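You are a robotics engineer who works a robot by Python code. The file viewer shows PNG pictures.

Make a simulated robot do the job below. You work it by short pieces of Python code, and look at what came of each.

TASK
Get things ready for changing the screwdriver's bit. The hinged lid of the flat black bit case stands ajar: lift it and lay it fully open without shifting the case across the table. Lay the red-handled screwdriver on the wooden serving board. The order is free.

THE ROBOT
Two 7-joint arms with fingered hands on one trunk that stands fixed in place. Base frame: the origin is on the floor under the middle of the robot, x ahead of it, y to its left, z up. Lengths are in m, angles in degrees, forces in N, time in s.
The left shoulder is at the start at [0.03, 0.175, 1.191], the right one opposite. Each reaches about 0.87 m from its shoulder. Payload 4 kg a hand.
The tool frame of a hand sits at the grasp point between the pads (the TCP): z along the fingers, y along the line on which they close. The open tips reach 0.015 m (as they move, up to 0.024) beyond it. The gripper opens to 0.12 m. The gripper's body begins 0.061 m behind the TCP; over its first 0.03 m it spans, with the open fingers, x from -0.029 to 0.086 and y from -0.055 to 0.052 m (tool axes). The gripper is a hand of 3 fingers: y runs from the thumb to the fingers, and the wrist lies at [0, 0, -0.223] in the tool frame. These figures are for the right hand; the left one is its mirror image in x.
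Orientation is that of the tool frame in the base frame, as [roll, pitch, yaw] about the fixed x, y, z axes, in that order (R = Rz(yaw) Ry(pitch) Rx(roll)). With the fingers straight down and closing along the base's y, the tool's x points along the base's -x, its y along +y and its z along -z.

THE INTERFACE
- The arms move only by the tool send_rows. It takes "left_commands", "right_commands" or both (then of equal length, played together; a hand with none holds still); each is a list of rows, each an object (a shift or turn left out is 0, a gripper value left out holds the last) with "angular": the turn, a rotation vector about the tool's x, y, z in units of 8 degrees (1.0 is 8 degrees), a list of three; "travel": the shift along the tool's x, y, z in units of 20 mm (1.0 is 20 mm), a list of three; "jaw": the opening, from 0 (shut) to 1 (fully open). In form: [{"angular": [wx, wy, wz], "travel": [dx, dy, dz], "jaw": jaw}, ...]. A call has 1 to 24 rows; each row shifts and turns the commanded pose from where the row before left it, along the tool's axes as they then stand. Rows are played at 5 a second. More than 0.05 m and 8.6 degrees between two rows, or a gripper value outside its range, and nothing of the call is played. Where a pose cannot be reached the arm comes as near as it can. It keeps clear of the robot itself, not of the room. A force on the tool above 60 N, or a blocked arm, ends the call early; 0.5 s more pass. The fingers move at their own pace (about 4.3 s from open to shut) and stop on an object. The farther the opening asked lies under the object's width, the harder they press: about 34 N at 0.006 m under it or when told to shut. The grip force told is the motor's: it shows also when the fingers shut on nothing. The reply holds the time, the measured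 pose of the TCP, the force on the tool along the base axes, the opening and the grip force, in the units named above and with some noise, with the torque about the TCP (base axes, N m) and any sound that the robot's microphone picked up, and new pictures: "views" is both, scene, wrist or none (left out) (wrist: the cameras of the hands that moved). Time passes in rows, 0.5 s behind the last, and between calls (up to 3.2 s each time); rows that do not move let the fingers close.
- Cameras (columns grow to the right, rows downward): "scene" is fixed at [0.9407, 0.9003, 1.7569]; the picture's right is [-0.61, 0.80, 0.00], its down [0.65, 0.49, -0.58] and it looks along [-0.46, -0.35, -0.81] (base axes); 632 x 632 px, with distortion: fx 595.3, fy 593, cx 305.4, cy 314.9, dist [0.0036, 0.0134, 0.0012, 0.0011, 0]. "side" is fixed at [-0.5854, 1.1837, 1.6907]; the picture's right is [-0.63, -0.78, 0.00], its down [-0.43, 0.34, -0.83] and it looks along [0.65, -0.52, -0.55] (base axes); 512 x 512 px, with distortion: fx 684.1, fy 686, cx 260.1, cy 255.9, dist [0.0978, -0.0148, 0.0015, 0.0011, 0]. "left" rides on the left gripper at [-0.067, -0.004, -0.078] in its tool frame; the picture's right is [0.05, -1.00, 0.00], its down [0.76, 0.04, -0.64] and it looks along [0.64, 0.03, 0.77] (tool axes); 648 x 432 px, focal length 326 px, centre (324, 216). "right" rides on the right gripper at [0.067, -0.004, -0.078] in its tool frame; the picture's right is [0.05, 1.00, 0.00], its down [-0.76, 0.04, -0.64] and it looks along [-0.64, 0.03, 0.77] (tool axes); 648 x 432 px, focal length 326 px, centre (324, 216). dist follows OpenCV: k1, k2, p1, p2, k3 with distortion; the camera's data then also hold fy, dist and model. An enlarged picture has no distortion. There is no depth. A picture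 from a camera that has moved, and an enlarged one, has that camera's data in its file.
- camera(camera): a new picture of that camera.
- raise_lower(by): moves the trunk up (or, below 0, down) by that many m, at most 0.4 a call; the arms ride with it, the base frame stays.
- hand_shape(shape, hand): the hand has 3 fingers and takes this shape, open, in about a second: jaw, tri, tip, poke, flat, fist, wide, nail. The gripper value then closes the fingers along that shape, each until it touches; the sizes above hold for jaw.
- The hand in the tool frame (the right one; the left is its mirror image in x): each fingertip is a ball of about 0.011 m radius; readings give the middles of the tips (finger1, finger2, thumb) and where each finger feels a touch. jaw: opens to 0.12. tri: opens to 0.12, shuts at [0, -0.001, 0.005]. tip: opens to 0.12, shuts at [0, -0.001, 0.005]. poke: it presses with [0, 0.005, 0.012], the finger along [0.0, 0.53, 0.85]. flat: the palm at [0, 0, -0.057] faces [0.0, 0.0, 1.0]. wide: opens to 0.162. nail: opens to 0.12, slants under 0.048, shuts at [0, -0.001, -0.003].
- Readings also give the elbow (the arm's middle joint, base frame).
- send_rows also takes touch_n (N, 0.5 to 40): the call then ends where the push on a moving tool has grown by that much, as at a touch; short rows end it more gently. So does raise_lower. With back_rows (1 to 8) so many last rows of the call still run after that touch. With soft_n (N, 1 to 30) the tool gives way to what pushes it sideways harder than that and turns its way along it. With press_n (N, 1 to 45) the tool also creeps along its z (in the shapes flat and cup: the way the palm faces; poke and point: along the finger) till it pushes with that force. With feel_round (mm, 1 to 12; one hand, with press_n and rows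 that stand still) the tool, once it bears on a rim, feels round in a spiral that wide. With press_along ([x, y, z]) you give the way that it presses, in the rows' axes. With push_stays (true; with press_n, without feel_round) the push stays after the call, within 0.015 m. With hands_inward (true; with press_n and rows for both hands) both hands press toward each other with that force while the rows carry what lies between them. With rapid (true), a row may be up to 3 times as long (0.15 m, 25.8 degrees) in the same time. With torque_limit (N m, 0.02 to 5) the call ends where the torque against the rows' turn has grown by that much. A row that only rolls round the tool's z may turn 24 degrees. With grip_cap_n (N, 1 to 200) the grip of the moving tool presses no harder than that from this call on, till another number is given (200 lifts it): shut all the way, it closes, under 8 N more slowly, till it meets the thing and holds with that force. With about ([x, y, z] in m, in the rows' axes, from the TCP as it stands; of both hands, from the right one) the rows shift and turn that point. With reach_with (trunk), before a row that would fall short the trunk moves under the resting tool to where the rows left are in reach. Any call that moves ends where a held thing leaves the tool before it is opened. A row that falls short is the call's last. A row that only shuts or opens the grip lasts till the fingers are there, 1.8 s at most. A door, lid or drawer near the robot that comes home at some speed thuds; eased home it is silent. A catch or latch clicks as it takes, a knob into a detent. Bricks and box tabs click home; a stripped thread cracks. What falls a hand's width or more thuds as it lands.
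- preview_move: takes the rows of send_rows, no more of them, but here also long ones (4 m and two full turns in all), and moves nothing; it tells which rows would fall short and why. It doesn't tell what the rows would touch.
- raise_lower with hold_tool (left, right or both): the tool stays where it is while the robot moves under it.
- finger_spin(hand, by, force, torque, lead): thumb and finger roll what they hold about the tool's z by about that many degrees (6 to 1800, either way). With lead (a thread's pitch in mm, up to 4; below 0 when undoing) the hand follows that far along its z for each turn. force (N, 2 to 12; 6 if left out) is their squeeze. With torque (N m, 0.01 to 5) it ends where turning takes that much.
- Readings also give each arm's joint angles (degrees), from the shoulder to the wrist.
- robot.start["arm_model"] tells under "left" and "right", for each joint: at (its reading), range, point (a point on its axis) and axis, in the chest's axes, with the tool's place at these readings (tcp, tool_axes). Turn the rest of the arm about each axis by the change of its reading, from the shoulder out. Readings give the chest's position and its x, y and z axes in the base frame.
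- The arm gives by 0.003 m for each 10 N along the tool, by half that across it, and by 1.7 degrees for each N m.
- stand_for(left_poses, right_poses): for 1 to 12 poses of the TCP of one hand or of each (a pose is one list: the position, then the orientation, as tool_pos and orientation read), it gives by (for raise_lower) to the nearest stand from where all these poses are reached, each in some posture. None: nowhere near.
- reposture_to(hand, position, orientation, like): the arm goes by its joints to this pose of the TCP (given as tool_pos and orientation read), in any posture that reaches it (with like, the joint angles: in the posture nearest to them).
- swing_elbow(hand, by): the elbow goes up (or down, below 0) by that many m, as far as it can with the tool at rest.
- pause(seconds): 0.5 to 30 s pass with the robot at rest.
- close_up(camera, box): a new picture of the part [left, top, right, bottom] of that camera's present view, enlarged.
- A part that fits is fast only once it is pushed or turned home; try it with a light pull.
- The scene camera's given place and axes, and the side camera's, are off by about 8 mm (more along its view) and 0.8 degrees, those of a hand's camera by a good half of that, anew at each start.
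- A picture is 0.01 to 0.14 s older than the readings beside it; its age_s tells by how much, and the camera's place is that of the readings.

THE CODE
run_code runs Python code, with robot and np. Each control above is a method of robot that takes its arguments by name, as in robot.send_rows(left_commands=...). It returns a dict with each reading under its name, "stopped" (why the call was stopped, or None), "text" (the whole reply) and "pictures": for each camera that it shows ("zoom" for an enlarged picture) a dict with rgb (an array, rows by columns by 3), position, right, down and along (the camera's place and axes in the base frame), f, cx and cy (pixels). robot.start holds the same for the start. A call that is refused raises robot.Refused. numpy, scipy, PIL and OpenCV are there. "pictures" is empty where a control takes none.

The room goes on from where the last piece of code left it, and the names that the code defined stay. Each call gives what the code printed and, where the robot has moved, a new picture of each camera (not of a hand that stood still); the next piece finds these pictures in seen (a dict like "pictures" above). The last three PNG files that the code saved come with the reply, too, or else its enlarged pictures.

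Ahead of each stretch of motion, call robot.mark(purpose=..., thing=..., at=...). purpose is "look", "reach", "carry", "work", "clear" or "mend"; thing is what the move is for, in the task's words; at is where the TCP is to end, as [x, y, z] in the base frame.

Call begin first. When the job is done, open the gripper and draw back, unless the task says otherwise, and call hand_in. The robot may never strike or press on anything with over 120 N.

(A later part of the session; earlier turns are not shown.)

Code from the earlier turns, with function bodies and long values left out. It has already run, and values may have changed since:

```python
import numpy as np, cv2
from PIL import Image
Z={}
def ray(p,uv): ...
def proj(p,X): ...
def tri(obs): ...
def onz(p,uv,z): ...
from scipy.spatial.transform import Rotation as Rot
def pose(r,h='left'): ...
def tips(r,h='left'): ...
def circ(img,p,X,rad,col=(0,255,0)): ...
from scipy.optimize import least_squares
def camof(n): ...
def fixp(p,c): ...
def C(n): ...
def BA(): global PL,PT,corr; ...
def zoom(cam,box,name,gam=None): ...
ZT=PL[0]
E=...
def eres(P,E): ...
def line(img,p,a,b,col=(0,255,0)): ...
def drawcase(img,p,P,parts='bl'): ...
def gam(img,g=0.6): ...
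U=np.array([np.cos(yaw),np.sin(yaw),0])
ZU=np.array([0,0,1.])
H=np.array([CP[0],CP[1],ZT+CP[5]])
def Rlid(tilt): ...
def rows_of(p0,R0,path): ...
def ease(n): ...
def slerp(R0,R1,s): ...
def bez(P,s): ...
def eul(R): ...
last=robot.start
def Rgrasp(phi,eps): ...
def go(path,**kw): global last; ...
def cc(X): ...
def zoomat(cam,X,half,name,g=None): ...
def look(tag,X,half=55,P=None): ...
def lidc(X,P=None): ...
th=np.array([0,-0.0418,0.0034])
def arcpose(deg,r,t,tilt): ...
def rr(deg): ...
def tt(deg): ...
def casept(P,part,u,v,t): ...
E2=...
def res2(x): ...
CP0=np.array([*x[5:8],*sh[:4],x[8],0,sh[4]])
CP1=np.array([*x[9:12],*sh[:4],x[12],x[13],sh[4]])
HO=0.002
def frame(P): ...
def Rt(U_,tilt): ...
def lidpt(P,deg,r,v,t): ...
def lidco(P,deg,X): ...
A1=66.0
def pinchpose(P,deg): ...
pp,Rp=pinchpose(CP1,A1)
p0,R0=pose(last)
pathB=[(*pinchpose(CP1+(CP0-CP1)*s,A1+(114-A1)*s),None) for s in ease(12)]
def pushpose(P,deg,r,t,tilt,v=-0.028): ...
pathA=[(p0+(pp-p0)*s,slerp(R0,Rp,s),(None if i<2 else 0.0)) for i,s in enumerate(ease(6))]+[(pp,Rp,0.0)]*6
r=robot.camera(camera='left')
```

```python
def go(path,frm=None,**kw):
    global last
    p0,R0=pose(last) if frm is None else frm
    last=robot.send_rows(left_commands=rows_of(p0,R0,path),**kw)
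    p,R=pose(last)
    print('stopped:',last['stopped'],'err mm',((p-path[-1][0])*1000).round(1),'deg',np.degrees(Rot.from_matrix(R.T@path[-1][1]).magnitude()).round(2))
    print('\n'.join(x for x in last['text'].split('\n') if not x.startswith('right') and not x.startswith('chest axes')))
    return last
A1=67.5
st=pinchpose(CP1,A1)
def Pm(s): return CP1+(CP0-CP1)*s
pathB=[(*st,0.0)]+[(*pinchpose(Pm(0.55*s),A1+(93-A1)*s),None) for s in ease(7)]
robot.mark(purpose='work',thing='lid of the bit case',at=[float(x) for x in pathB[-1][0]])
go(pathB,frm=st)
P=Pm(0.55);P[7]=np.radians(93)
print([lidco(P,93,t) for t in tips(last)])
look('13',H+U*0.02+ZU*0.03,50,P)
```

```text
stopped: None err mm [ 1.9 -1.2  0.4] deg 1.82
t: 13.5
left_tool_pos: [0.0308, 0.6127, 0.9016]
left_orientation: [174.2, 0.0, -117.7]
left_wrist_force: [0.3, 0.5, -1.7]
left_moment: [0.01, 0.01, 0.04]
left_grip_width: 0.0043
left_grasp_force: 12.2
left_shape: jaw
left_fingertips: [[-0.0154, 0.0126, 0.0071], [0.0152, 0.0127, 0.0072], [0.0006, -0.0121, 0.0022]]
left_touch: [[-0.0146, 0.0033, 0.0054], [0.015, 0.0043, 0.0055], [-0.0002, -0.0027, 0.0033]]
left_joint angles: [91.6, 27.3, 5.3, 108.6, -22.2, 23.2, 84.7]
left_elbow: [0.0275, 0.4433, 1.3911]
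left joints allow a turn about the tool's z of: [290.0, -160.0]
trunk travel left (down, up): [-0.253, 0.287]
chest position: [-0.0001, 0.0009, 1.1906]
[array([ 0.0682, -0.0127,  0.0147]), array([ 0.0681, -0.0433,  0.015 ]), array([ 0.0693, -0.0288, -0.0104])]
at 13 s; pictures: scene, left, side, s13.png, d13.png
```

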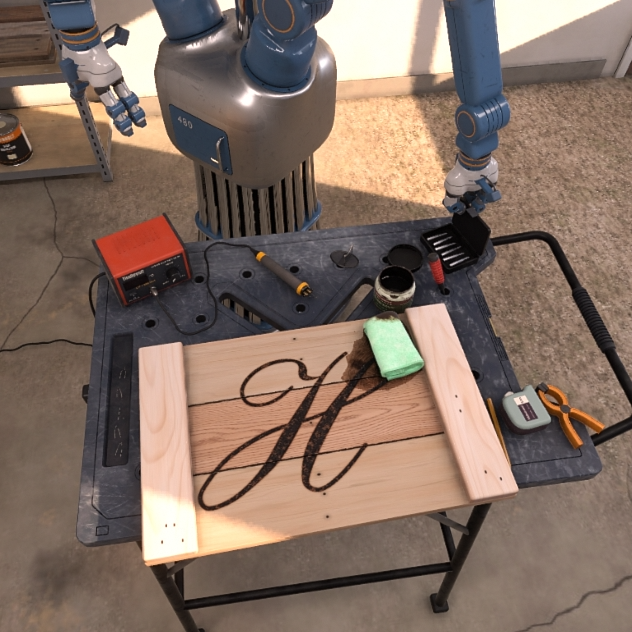

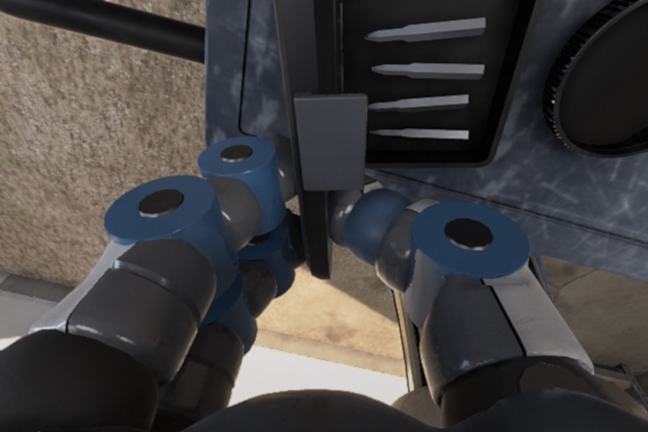

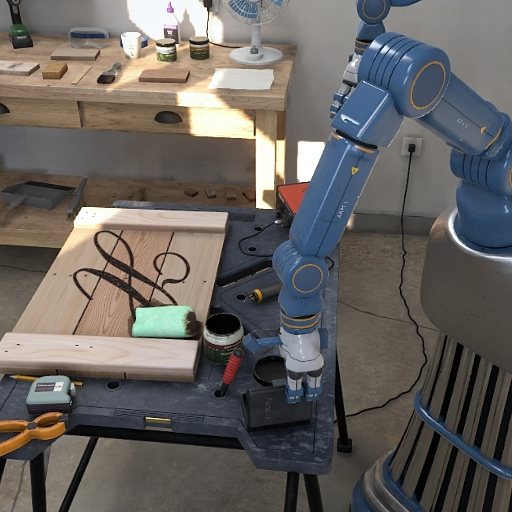

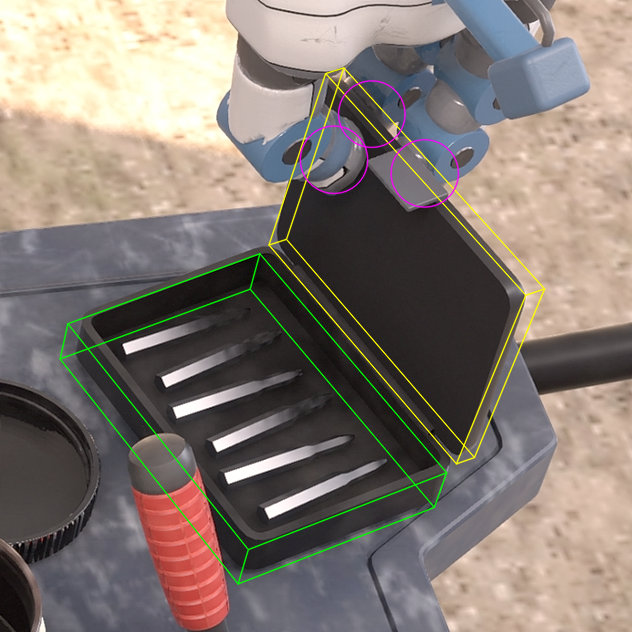

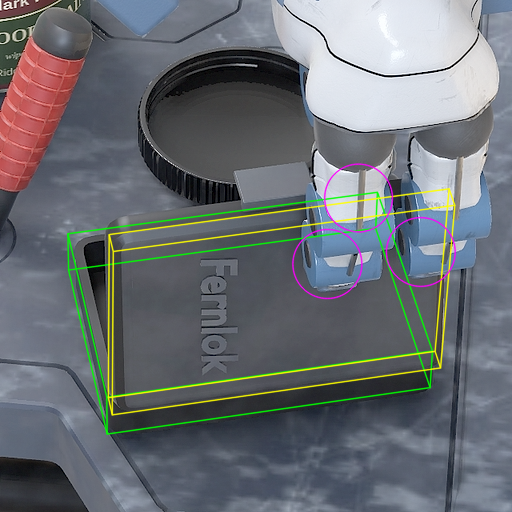

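```python
zoom('scene',[415,200,495,280],'s14',0.55)
zoom('side',[232,358,322,448],'d14',0.6)
```

```text
at 13 s; pictures: s14.png, d14.png
```

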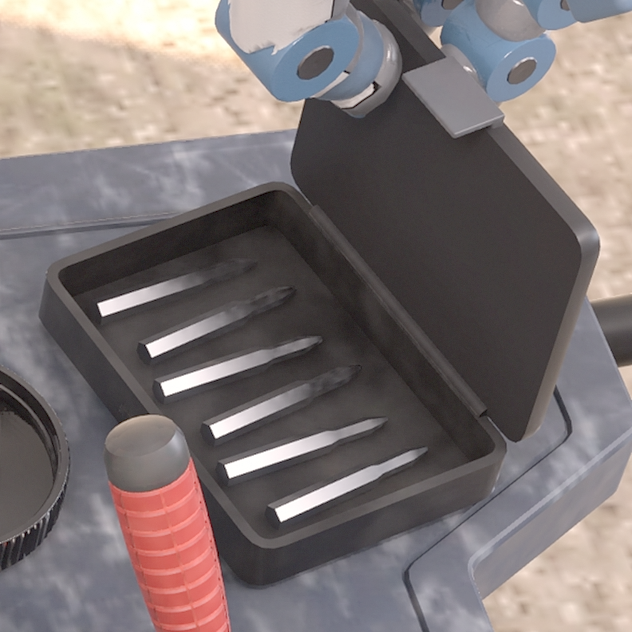

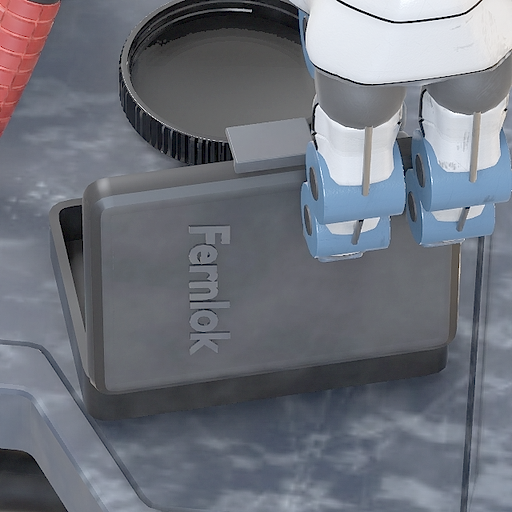

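```python
_cp=casept
def casept(P,part,u,v,t):
    X=_cp(P[:10],part,u,v,t)
    if len(P)>10:
        O=np.array([P[0],P[1],ZT]);U_=np.array([np.cos(P[2]),np.sin(P[2]),0])
        X=O+Rot.from_rotvec(U_*P[11]).apply(X-O)+ZU*P[10]
    return X
E3=[('s14','b',(1,-1,1),(1,1,1),[(49,282),(248,541)]),
('s14','b',(1,-1,0),(1,1,0),[(41,319),(117,422),(237,578)]),
('s14','b',(0,1,1),(1,1,1),[(285,545),(490,465)]),
('s14','b',(0,1,0),(1,1,0),[(272,583),(482,502)]),
('s14','b',(0,-1,1),(1,-1,1),[(62,259),(265,183)]),
('s14','l',(1,-1,0),(1,1,0),[(490,137),(575,237)]),
('s14','l',(0,1,0),(1,1,0),[(581,265),(525,428)]),
('d14','b',(0,-1,0),(0,1,0),[(105,417),(435,374)]),
('d14','b',(0,1,0),(1,1,0),[(50,255),(84,408)]),
('d14','l',(1,-1,0),(1,1,0),[(100,178),(228,161)]),
]
def fitcase(E_,ang,full=True):
    def mk(x): return np.array([x[0],x[1],x[2],*CP0[3:7],x[3],x[4] if full else 0,CP0[9],x[5] if full else 0,x[6] if full else 0])
    sol=least_squares(lambda x:eres(mk(x),E_),[*CP0[:3],np.radians(ang),0,0,0],x_scale=0.01);P=mk(sol.x)
    print(P[:2],'yaw,lid,tip,roll',np.degrees(P[[2,7,8,11]]).round(1),'dz',P[10].round(4),'rms',sol.fun.std().round(2),'shift',casept(P,'b',.5,0,0)-casept(CP0,'b',.5,0,0))
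    return P
fitcase(E,30);fitcase(E2,65);CP2=fitcase(E3,90)
print([round(casept(CP2,'b',u,v,0)[2]-ZT,4) for u,v in((0,-1),(0,1),(1,-1),(1,1))])
```

```text
[0.0527 0.6325] yaw,lid,tip,roll [-24.8  29.1   0.6  -0. ] dz 0.0003 rms 0.52 shift [0.0004 0.0001 0.0007]
[0.047  0.6371] yaw,lid,tip,roll [-30.6  65.7  -0.2  -0. ] dz 0.0004 rms 0.46 shift [-0.0072  0.0011  0.0003]
[0.0467 0.6357] yaw,lid,tip,roll [-28.3  88.3  -1.   -0.7] dz 0.0024 rms 0.46 shift [-0.0067  0.0011  0.0017]
[np.float64(0.0031), np.float64(0.0017), np.float64(0.0017), np.float64(0.0003)]
at 13 s; pictures: none, as the robot has not moved
```

```python
def lidT(P):
    O=casept(P,'l',0,0,0);B=np.array([casept(P,'l',*e)-O for e in np.eye(3)]);B/=np.linalg.norm(B,axis=1)[:,None];return O,B.T
p0,R0=pose(last);O,B=lidT(CP2);pl=B.T@(p0-O);Rl=B.T@R0
PT_=np.array([*CP0,0.0003,0]);PT_[7]=np.radians(118)
pathC=[]
for s in ease(8):
    P=CP2+(PT_-CP2)*min(1,s*1.25);P[7]=CP2[7]+(PT_[7]-CP2[7])*s
    O,B=lidT(P);pathC.append((O+B@pl,B@Rl,None))
robot.mark(purpose='work',thing='lid of the bit case',at=[float(x) for x in pathC[-1][0]])
go(pathC)
zoom('scene',[415,200,495,280],'s15',0.55)
zoom('side',[232,358,322,448],'d15',0.6)
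```

```text
stopped: None err mm [-2.   0.6  1.9] deg 0.55
t: 15.4
left_tool_pos: [0.0026, 0.6233, 0.8909]
left_orientation: [-154.6, 0.4, -114.0]
left_wrist_force: [0.1, 0.5, -0.4]
left_moment: [-0.01, 0.0, 0.01]
left_grip_width: 0.0038
left_grasp_force: 11.9
left_shape: jaw
left_fingertips: [[-0.0149, 0.0114, 0.0069], [0.0153, 0.0126, 0.007], [0.0, -0.0131, 0.0019]]
left_touch: [[-0.0144, 0.0038, 0.0073], [0.0154, 0.0041, 0.0064], [0.0005, -0.0041, 0.0031]]
left_joint angles: [119.7, 42.0, 24.8, 88.5, 11.1, 48.5, 43.4]
left_elbow: [-0.076, 0.46, 1.3279]
left joints allow a turn about the tool's z of: [220.0, -150.0]
trunk travel left (down, up): [-0.253, 0.287]
chest position: [-0.0001, 0.0006, 1.1906]
at 15 s; pictures: scene, left, side, s15.png, d15.png
```

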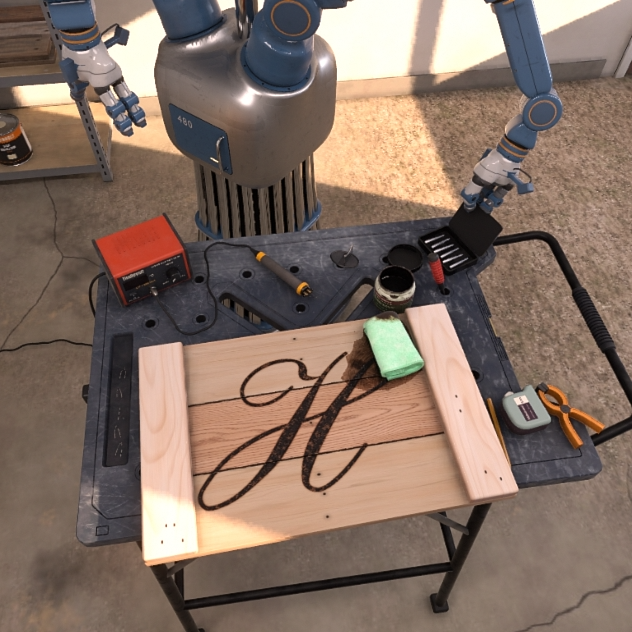

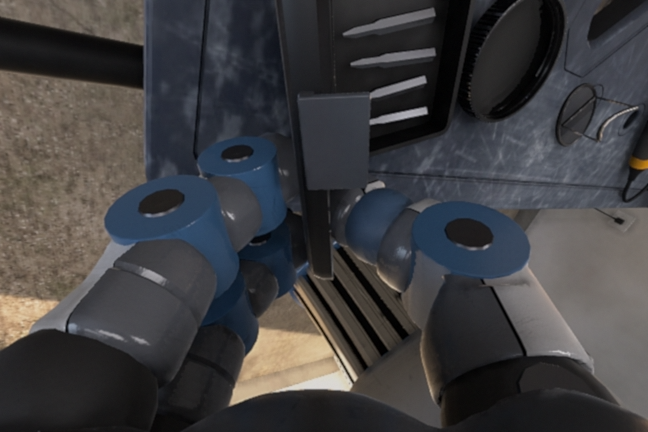

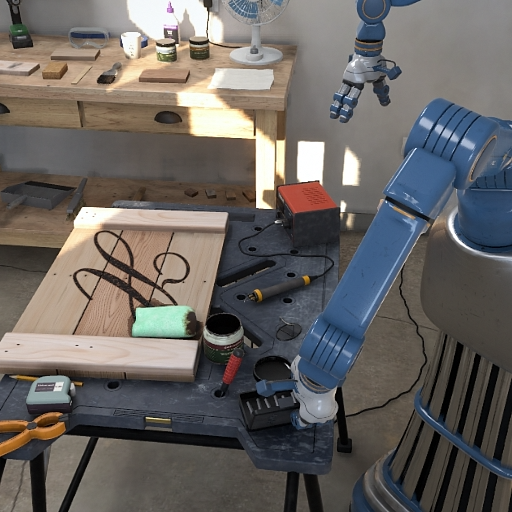

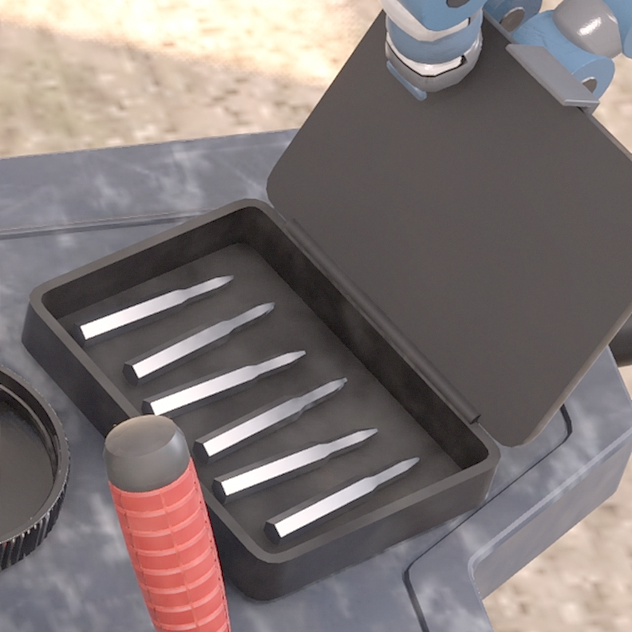

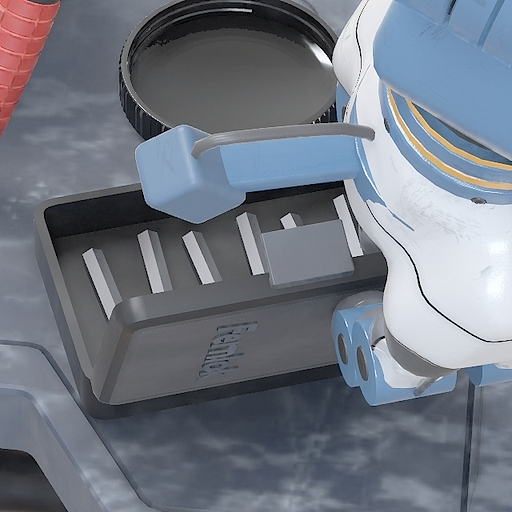

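```python
E4=[('s15','b',(1,-1,1),(1,1,1),[(32,305),(250,555)]),
('s15','b',(1,-1,0),(1,1,0),[(23,343),(105,440),(241,594)]),
('s15','b',(0,1,1),(1,1,1),[(290,557),(488,468)]),
('s15','b',(0,1,0),(1,1,0),[(277,597),(476,506)]),
('s15','b',(0,-1,1),(1,-1,1),[(43,282),(235,200)]),
('s15','l',(0,-1,0),(1,-1,0),[(272,172),(380,15)]),
('s15','l',(1,-1,0),(1,1,0),[(590,116),(630,158)]),
('s15','l',(0,1,0),(1,1,0),[(630,308),(530,435)]),
('d15','b',(0,-1,0),(0,1,0),[(105,418),(335,376)]),
('d15','b',(0,1,0),(1,1,0),[(37,257),(83,410)]),
('d15','b',(1,-1,1),(1,1,1),[(50,199),(135,183)]),
('d15','l',(1,-1,0),(1,1,0),[(130,298),(262,275)]),
]
CP3=fitcase(E4,118)
A3=np.degrees(CP3[7]+CP3[8])
print(A3,[lidco(CP3,A3,t) for t in tips(last)])
```

```text
[0.0511 0.6329] yaw,lid,tip,roll [-24.4 116.7  -0.1  -0.5] dz 0.0004 rms 0.42 shift [-0.0011  0.0006  0.0003]
116.67107822227837 [array([ 0.0665, -0.0139,  0.0177]), array([ 0.0661, -0.0441,  0.0188]), array([ 0.0708, -0.0287, -0.0069])]
at 15 s; pictures: none, as the robot has not moved
```

```python
n=17;pathD=[]
for i in range(1,n+1):
    w=min(0.06,0.004+0.028*0.2*i)
    s=max(0,(i-2)/(n-2));s=0.6*s+0.4*(3*s*s-2*s**3)
    a=A3+(180-A3)*s;R=Rt(frame(CP3)[1],-25.4+19.4*i/n)
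    r_=0.0708-0.011*np.radians(19.4*i/n)-0.0135*np.radians(a-A3)
    pathD.append((lidpt(CP3,a,r_,-0.0285,-0.0105 if i>1 else -0.0085)-R@np.array([0,-(w/2+0.0115),0.003]),R,0.5))
pv=robot.preview_move(left_commands=rows_of(*pose(last),pathD))['text'];print(pv)
if pv.startswith('every row'):
    robot.mark(purpose='work',thing='lid of the bit case',at=[float(x) for x in pathD[-1][0]])
    go(pathD,touch_n=5)
    print([lidco(CP3,180,t) for t in tips(last)])
    zoom('scene',[412,190,507,285],'s16',0.55)
    zoom('side',[230,365,340,475],'d16',0.6)
```

```text
every row is in reach
left fingertips at the last pose, as now bent (base frame): [[-0.052, 0.663, 0.829], [-0.064, 0.636, 0.829], [-0.036, 0.64, 0.836]]
stopped: None err mm [ 0.6 -0.5 -0. ] deg 0.43
t: 19.9
left_tool_pos: [-0.0472, 0.646, 0.8376]
left_orientation: [-174.1, -0.4, -114.3]
left_wrist_force: [0.1, 0.4, 1.1]
left_moment: [0.0, 0.01, 0.0]
left_grip_width: 0.0593
left_grasp_force: 0.0
left_shape: jaw
left_fingertips: [[-0.0138, 0.0412, 0.005], [0.0153, 0.0404, 0.0049], [0.0003, -0.0415, 0.0041]]
left_touch: [-, -, [-0.0066, -0.0457, 0.0165]]
left_joint angles: [106.9, 43.4, 8.6, 88.6, 4.8, 32.5, 49.6]
left_elbow: [-0.0387, 0.4793, 1.3111]
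left joints allow a turn about the tool's z of: [250.0, -160.0]
trunk travel left (down, up): [-0.253, 0.287]
chest position: [0.0003, -0.0001, 1.1907]
[array([ 0.1335, -0.0151,  0.0002]), array([ 0.1326, -0.0442, -0.0002]), array([ 0.0513, -0.0289, -0.0093])]
at 20 s; pictures: scene, left, side, s16.png, d16.png
```

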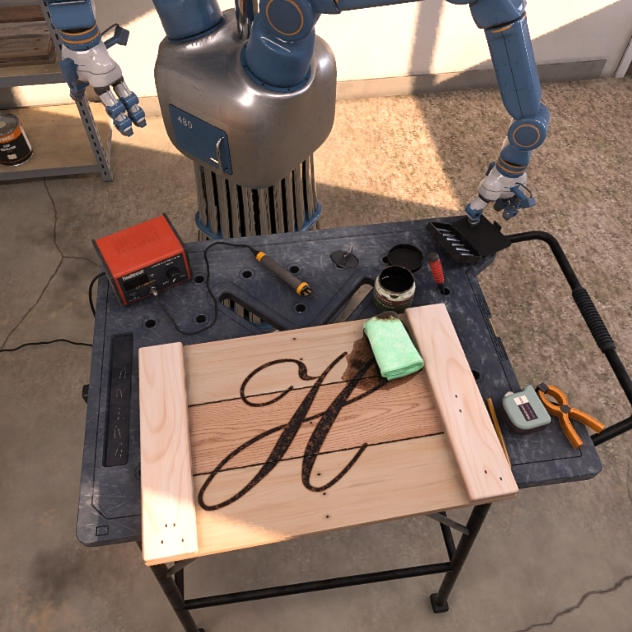

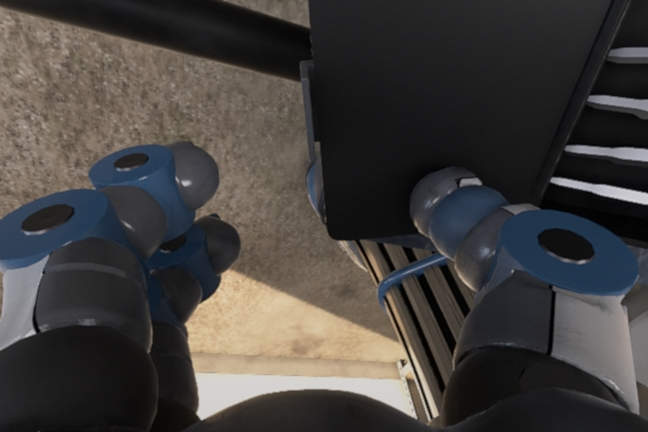

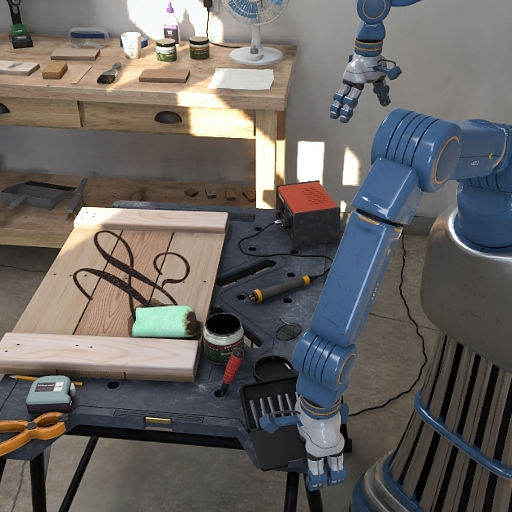

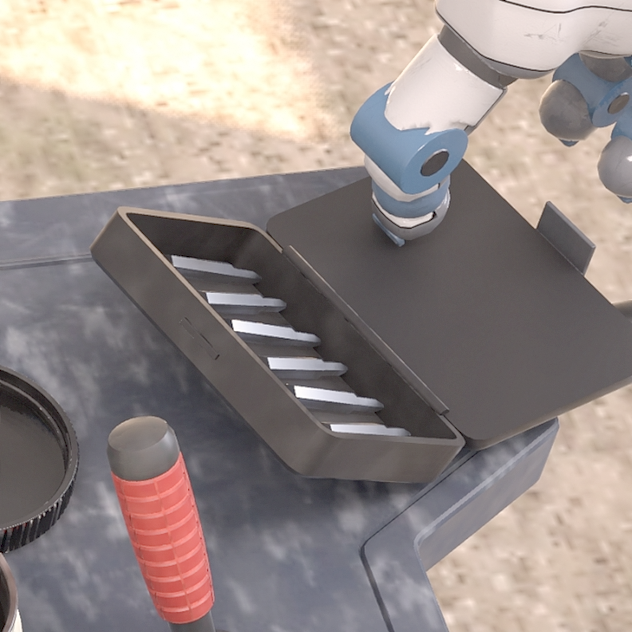

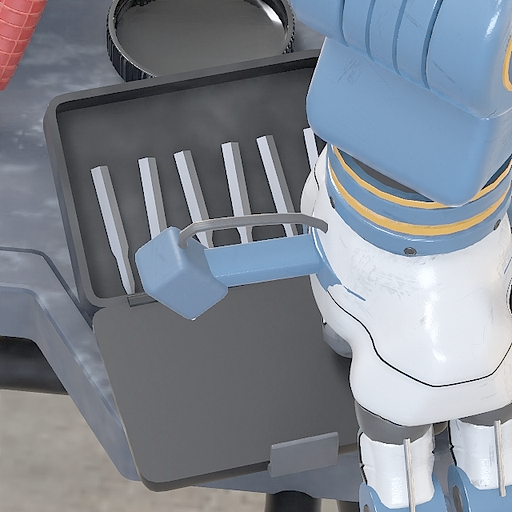

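```python
E5=[('s16','b',(1,-1,1),(1,1,1),[(120,214),(322,428)]),
('s16','b',(1,-1,0),(1,1,0),[(93,255),(297,473)]),
('s16','b',(0,1,1),(1,1,1),[(345,437),(450,445)]),
('s16','b',(0,1,0),(1,1,0),[(320,478),(425,483)]),
('s16','b',(0,-1,1),(1,-1,1),[(130,207),(245,222)]),
('s16','l',(0,-1,0),(1,-1,0),[(278,214),(365,179)]),
('s16','l',(1,-1,0),(1,1,0),[(470,165),(535,228),(625,316)]),
('s16','l',(0,1,0),(1,1,0),[(490,438),(628,379)]),
('d16','b',(0,1,1),(1,1,1),[(50,120),(88,290)]),
('d16','b',(1,-1,1),(1,1,1),[(65,94),(318,49)]),
('d16','l',(1,-1,0),(1,1,0),[(160,483),(265,462)]),
('d16','l',(0,1,0),(1,1,0),[(95,330),(138,470)]),
]
CP4=fitcase(E5,150)
for n in ['s16','d16']:
    img=gam(Z[n]['rgb']);drawcase(img,C(n),CP4);Image.fromarray(img).save('o_'+n+'.png')
O,B=lidT(CP4);print([B.T@(t-O) for t in tips(last)])
print([round(casept(CP4,'l',u,v,1)[2]-ZT,4) for u,v in((0,-1),(0,1),(1,-1),(1,1))])
```

```text
[0.0512 0.6328] yaw,lid,tip,roll [-23.9 148.9  32.4   0.1] dz 0.0013 rms 0.66 shift [-0.0064  0.0033  0.022 ]
[array([ 0.1209, -0.0136, -0.0056]), array([ 0.1203, -0.0427, -0.006 ]), array([ 0.0386, -0.0283, -0.0133])]
[np.float64(0.007), np.float64(0.0072), np.float64(0.0053), np.float64(0.0055)]
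at 20 s; pictures: o_s16.png, o_d16.png
```

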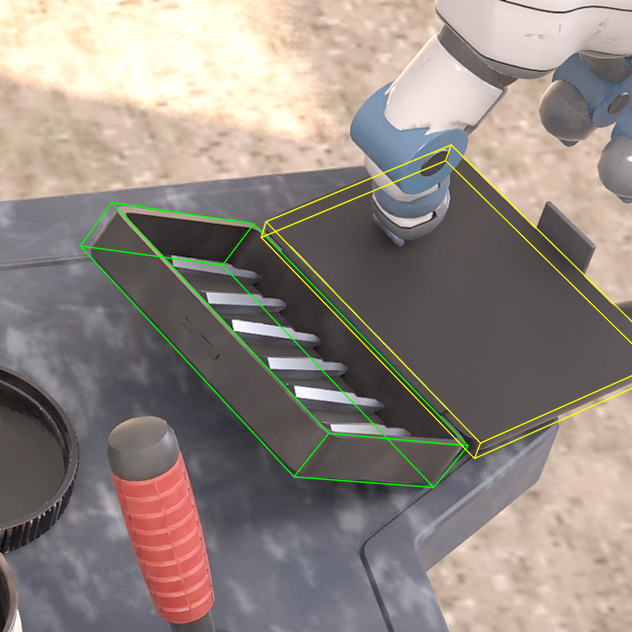

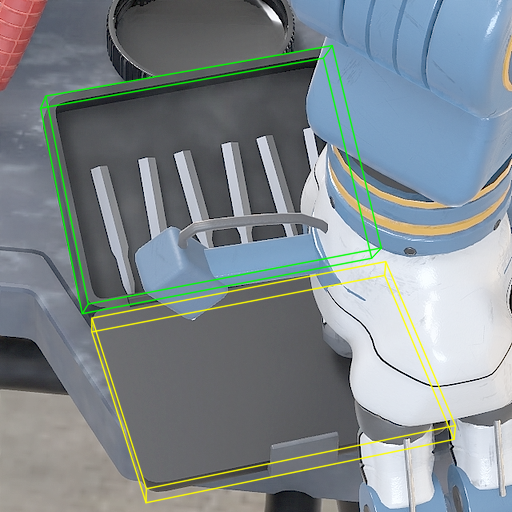

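```python
p0,R0=pose(last);b0=tips(last)[2];thn=np.array(last['left_fingertips'][2])
O,B=lidT(CP4);bl=B.T@(b0-O)
pathE=[]
for s in list(ease(11))+[1.08,1.25]:
    P=CP4.copy();P[8]=CP4[8]*(1-s);O,B=lidT(P)
    dr=0.003*min(s/0.5,1)-0.001*max(0,(s-0.5)/0.5)
    R=Rt(frame(CP4)[1],-6+6*s)
    pathE.append((O+B@(bl+np.array([dr,0,0]))-R@thn,R,None))
robot.mark(purpose='mend',thing='bit case',at=[float(x) for x in pathE[-1][0]])
go(pathE)
zoom('scene',[412,190,507,285],'s17',0.55)
zoom('side',[230,365,340,475],'d17',0.6)
```

```text
stopped: None err mm [ 0.2  0.4 -1.5] deg 0.44
t: 23.0
left_tool_pos: [-0.0211, 0.6345, 0.8711]
left_orientation: [178.4, 0.4, -114.0]
left_wrist_force: [1.4, -0.5, 0.0]
left_moment: [-0.02, -0.02, 0.0]
left_grip_width: 0.0588
left_grasp_force: 0.1
left_shape: jaw
left_fingertips: [[-0.0138, 0.0412, 0.005], [0.0153, 0.0404, 0.0049], [0.0003, -0.0415, 0.0041]]
left_joint angles: [96.1, 34.4, 0.5, 99.8, 1.3, 24.7, 59.5]
left_elbow: [0.0081, 0.4686, 1.3593]
left joints allow a turn about the tool's z of: [270.0, -160.0]
trunk travel left (down, up): [-0.253, 0.287]
chest position: [0.0003, -0.0001, 1.1907]
at 23 s; pictures: scene, left, side, s17.png, d17.png
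```

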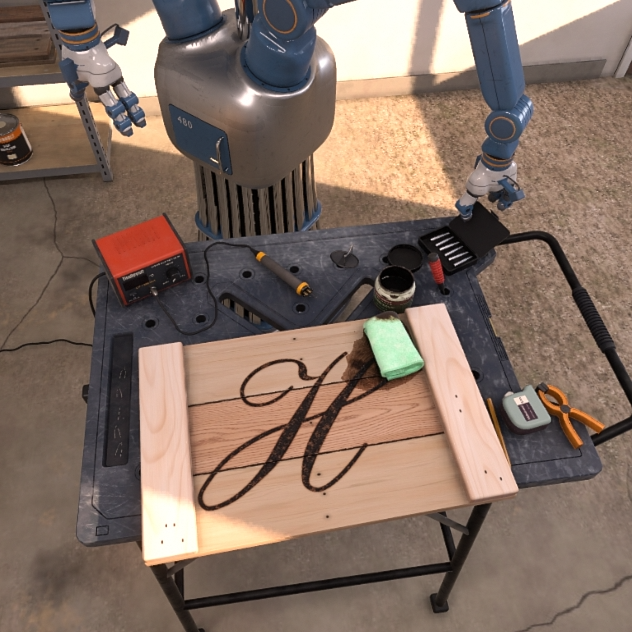

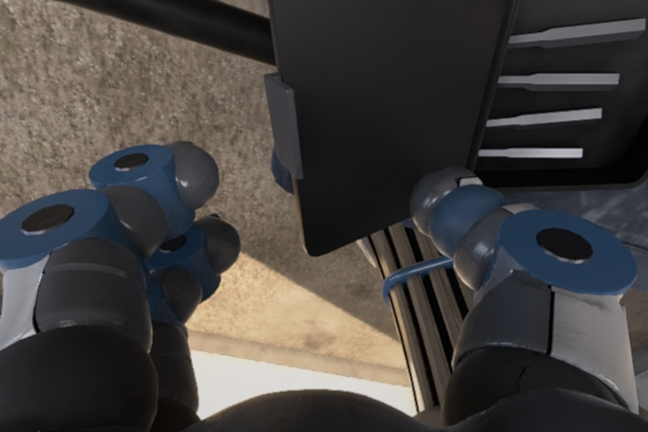

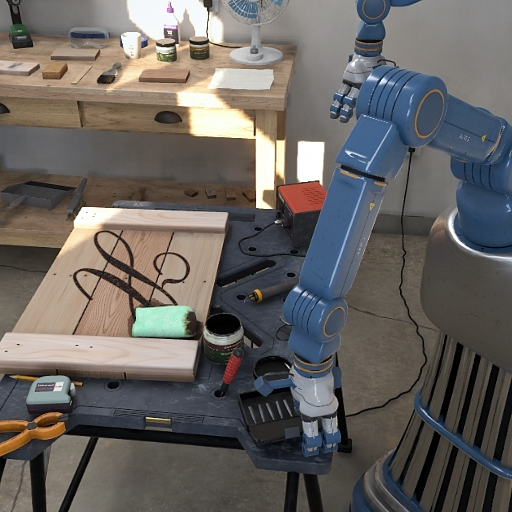

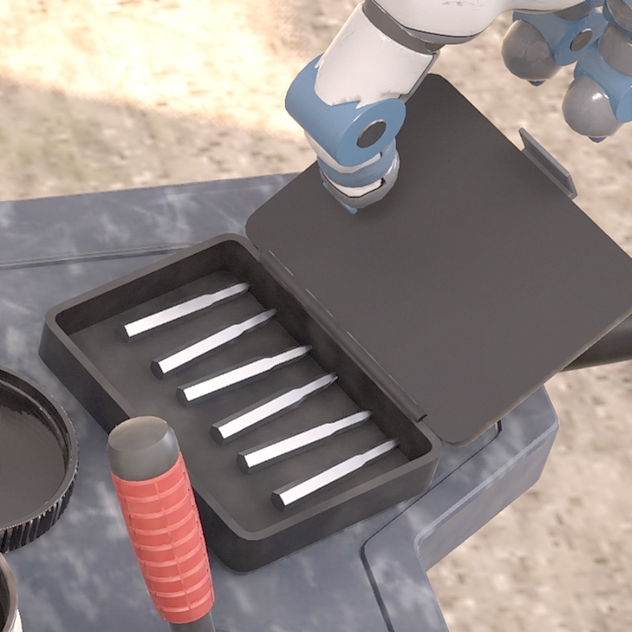

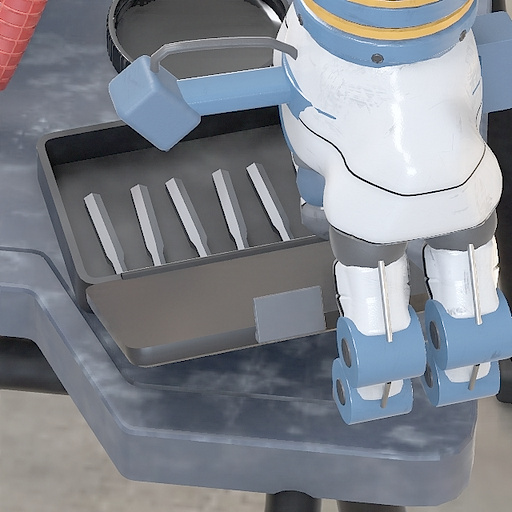

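```python
E6=[('s17','b',(1,-1,1),(1,1,1),[(47,323),(234,534)]),
('s17','b',(1,-1,0),(1,1,0),[(40,356),(107,432),(228,567)]),
('s17','b',(0,1,1),(1,1,1),[(265,536),(432,458)]),
('s17','b',(0,1,0),(1,1,0),[(256,569),(424,491)]),
('s17','b',(0,-1,1),(1,-1,1),[(56,305),(218,234)]),
('s17','l',(0,-1,0),(1,-1,0),[(252,218),(315,163)]),
('s17','l',(1,-1,0),(1,1,0),[(445,78),(520,146),(628,251)]),
('s17','l',(0,1,0),(1,1,0),[(470,438),(628,313)]),
('d17','b',(0,1,0),(1,1,0),[(38,180),(76,303)]),
('d17','b',(1,-1,1),(1,1,1),[(50,133),(118,121)]),
('d17','l',(1,-1,0),(1,1,0),[(145,348),(252,329)]),
('d17','l',(0,1,0),(1,1,0),[(88,297),(125,346)]),
]
fitcase(E6,150);CP5=fitcase(E6,150,False)
```

```text
[0.051  0.6329] yaw,lid,tip,roll [-24.  148.9   0.5  -0.2] dz -0.0002 rms 0.61 shift [-0.0012  0.0009  0.0001]
[0.0508 0.6331] yaw,lid,tip,roll [-24.2 149.6   0.    0. ] dz 0.0 rms 0.63 shift [-0.0013  0.001   0.    ]
at 23 s; pictures: none, as the robot has not moved
```

```python
H5,U5,V5=frame(CP5);Rs=Rt(U5,12.2)
ths=np.array([0,-0.0685,0.003])
ps=H5+U5*0.077+V5*(-0.028)+ZU*0.011-Rs@ths
p0,R0=pose(last);ph=ps+ZU*0.012
pathF=[(bez([p0,p0+ZU*0.045+U5*0.005,ph+ZU*0.065,ph],s),slerp(R0,Rs,min(1,s*1.8)),0.94) for s in ease(13)]
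# clearance of the fingertips from the lid along the way
for i,(p,R,_) in enumerate(pathF):
    for lag in (0,):
        w=min(0.113,0.06+0.028*(0.2*(i+1)+0.25))
        print(i,lidco(CP5,149.6,p+R@np.array([-0.015,w/2+0.011,0.005])).round(3),lidco(CP5,0,p+R@np.array([0,-w/2-0.012,0.003])).round(3))
print(robot.preview_move(left_commands=rows_of(p0,R0,pathF))['text'])
```

```text
0 [ 0.119 -0.013  0.016] [-0.015 -0.028  0.044]
1 [ 0.123 -0.013  0.009] [-0.01  -0.028  0.05 ]
2 [ 0.126 -0.013 -0.   ] [-0.002 -0.028  0.056]
3 [ 0.128 -0.013 -0.01 ] [ 0.007 -0.028  0.062]
4 [ 0.126 -0.013 -0.02 ] [ 0.018 -0.028  0.066]
5 [ 0.123 -0.013 -0.03 ] [ 0.031 -0.028  0.068]
6 [ 0.118 -0.013 -0.037] [ 0.043 -0.028  0.066]
7 [ 0.112 -0.013 -0.039] [ 0.056 -0.028  0.064]
8 [ 0.102 -0.013 -0.039] [ 0.065 -0.028  0.058]
9 [ 0.093 -0.013 -0.035] [ 0.071 -0.028  0.051]
10 [ 0.085 -0.013 -0.029] [ 0.075 -0.028  0.041]
11 [ 0.079 -0.013 -0.022] [ 0.077 -0.028  0.032]
12 [ 0.074 -0.013 -0.014] [ 0.077 -0.028  0.023]
every row is in reach
left fingertips at the last pose, as now bent (base frame): [[0.015, 0.633, 0.874], [0.004, 0.605, 0.873], [0.084, 0.586, 0.857]]
at 23 s; pictures: scene, side
```

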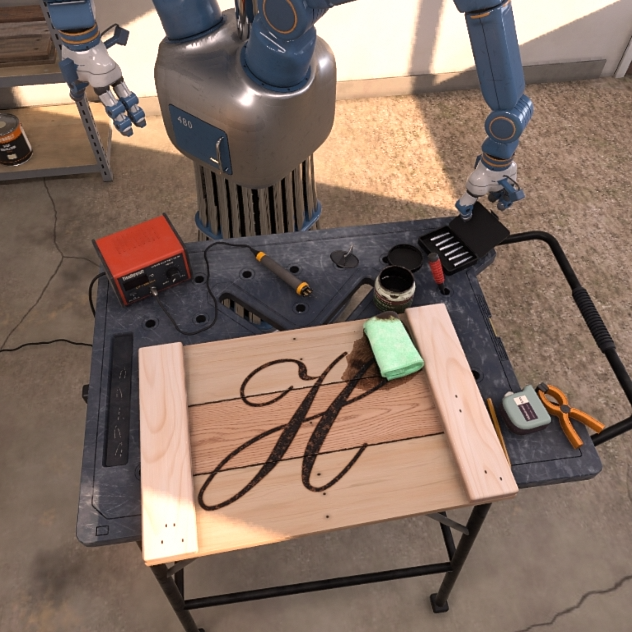

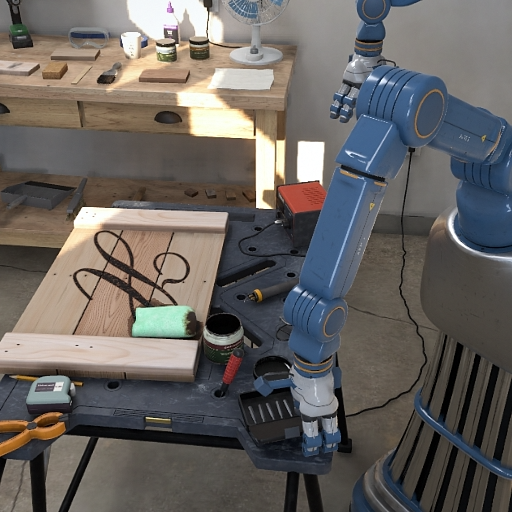

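```python
Rs=Rt(U5,11.1);ths=np.array([0,-0.0635,0.003])
ps=H5+U5*0.077+V5*(-0.033)+ZU*0.011-Rs@ths
ph=ps+ZU*0.011
pathF=[(bez([p0,p0+ZU*0.04+U5*0.003,ph+ZU*0.06,ph],s),slerp(R0,Rs,min(1,s*1.8)),0.86) for s in ease(12)]
robot.mark(purpose='reach',thing='lid of the bit case',at=[float(x) for x in ph])
go(pathF)
print([lidco(CP5,149.6,t) for t in tips(last)[:2]],lidco(CP5,0,tips(last)[2]))
look('18',H+U*0.01+ZU*0.02,58,CP5)
```

```text
stopped: None err mm [-0.9 -1.6 -0.6] deg 0.46
t: 25.9
left_tool_pos: [0.0485, 0.5959, 0.865]
left_orientation: [169.2, -0.3, -114.0]
left_wrist_force: [-0.1, -1.1, 0.2]
left_moment: [-0.01, 0.01, -0.01]
left_grip_width: 0.1032
left_grasp_force: 0.1
left_shape: jaw
left_fingertips: [[-0.0148, 0.0622, 0.0056], [0.0145, 0.0616, 0.0045], [0.0014, -0.0646, 0.003]]
left_joint angles: [65.8, 33.6, -20.6, 111.0, -8.9, 14.9, 85.0]
left_elbow: [0.1071, 0.4501, 1.3644]
left joints allow a turn about the tool's z of: [310.0, -150.0]
trunk travel left (down, up): [-0.253, 0.287]
chest position: [0.0004, -0.0001, 1.1907]
[array([ 0.0622, -0.0202, -0.0129]), array([ 0.062 , -0.0495, -0.0143])] [ 0.078  -0.0362  0.0215]
at 26 s; pictures: scene, left, side, s18.png, d18.png
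```

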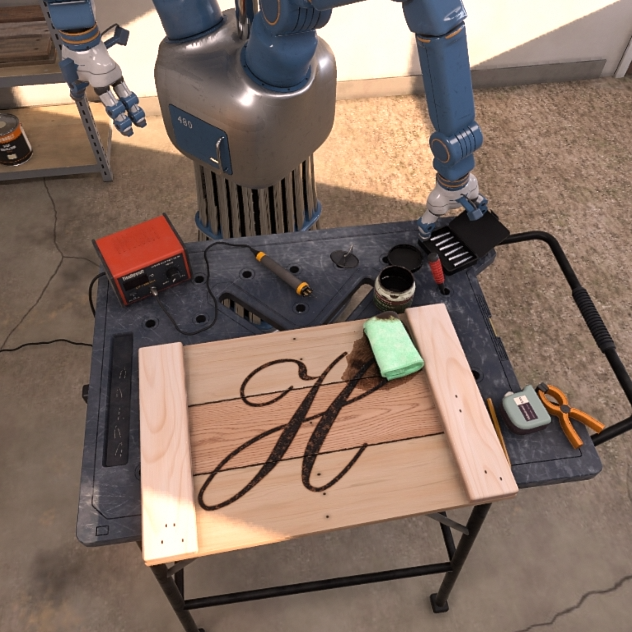

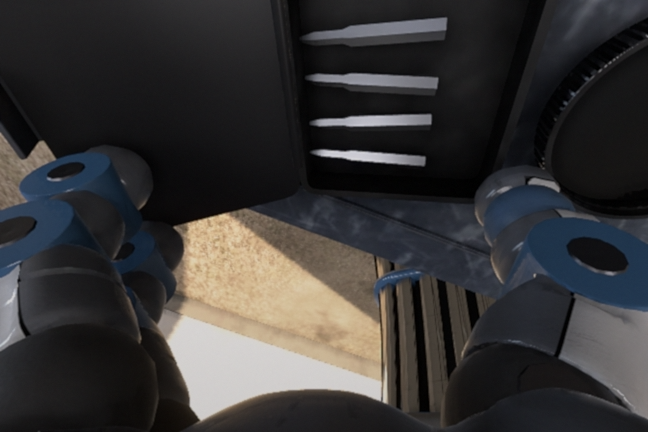

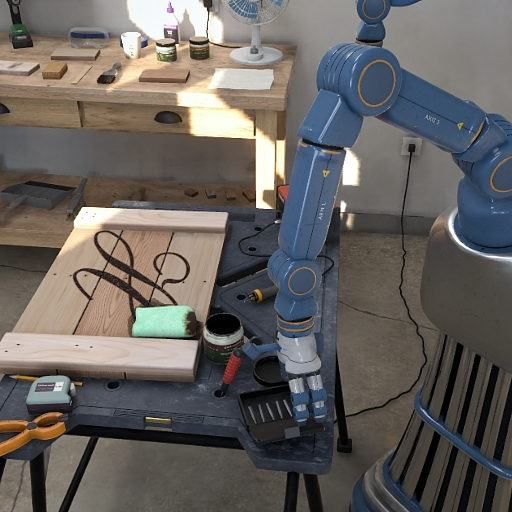

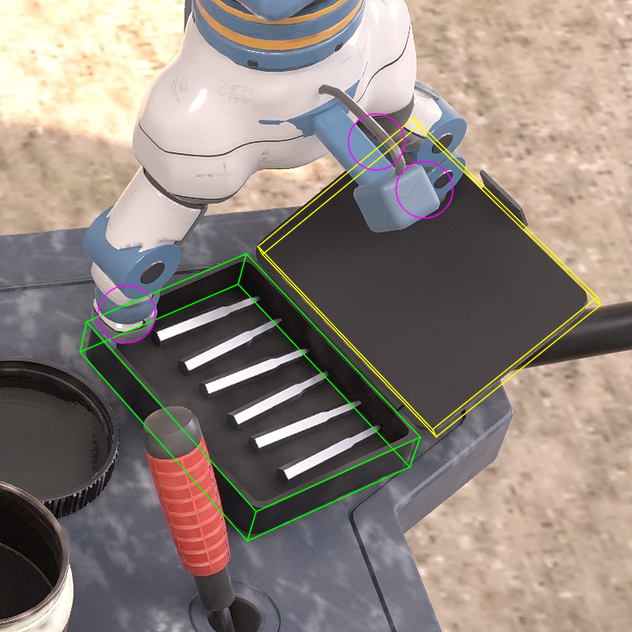

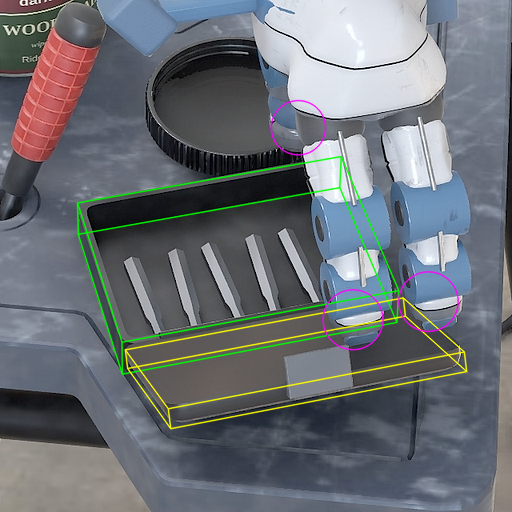

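```python
p0,R0=pose(last)
pathG=[(p0-ZU*0.0013*i+(-U5*0.002+V5*0.0015)*min(1,i/3),R0,None) for i in range(1,11)]
robot.mark(purpose='work',thing='lid of the bit case',at=[float(x) for x in pathG[-1][0]])
go(pathG,touch_n=4)
print([lidco(CP5,149.6,t) for t in tips(last)[:2]],lidco(CP5,0,tips(last)[2]))
zoom('scene',[412,190,507,285],'s19',0.55)
zoom('side',[230,365,340,475],'d19',0.6)
```

```text
stopped: stopped in row 9 (left hand): the force on the tool changed by as much as was asked; the commanded pose now lies on the row's line, as far along as the tool got err mm [0.5 0.5 5.4] deg 0.14
t: 28.2
left_tool_pos: [0.0478, 0.5986, 0.8574]
left_orientation: [169.1, -0.2, -114.0]
left_wrist_force: [0.3, -0.3, 1.5]
left_moment: [0.02, 0.05, -0.02]
left_grip_width: 0.1033
left_grasp_force: 0.1
left_shape: jaw
left_fingertips: [[-0.0148, 0.0622, 0.0056], [0.0145, 0.0616, 0.0045], [0.0014, -0.0646, 0.003]]
left_touch: [[-0.0183, 0.0682, 0.0165], [0.0134, 0.0678, 0.0163], [-0.0008, -0.0665, 0.0132]]
left_joint angles: [66.4, 35.1, -20.3, 110.0, -8.5, 14.3, 84.7]
left_elbow: [0.1062, 0.4511, 1.3599]
left joints allow a turn about the tool's z of: [310.0, -150.0]
trunk travel left (down, up): [-0.253, 0.287]
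chest position: [0.0004, -0.0002, 1.1907]
stopped in row 9 (left hand): the force on the tool changed by as much as was asked; the commanded pose now lies on the row's line, as far along as the tool got
[array([ 0.0599, -0.018 , -0.0056]), array([ 0.0597, -0.0473, -0.007 ])] [ 0.0762 -0.034   0.0138]
at 28 s; pictures: scene, left, side, s19.png, d19.png
```

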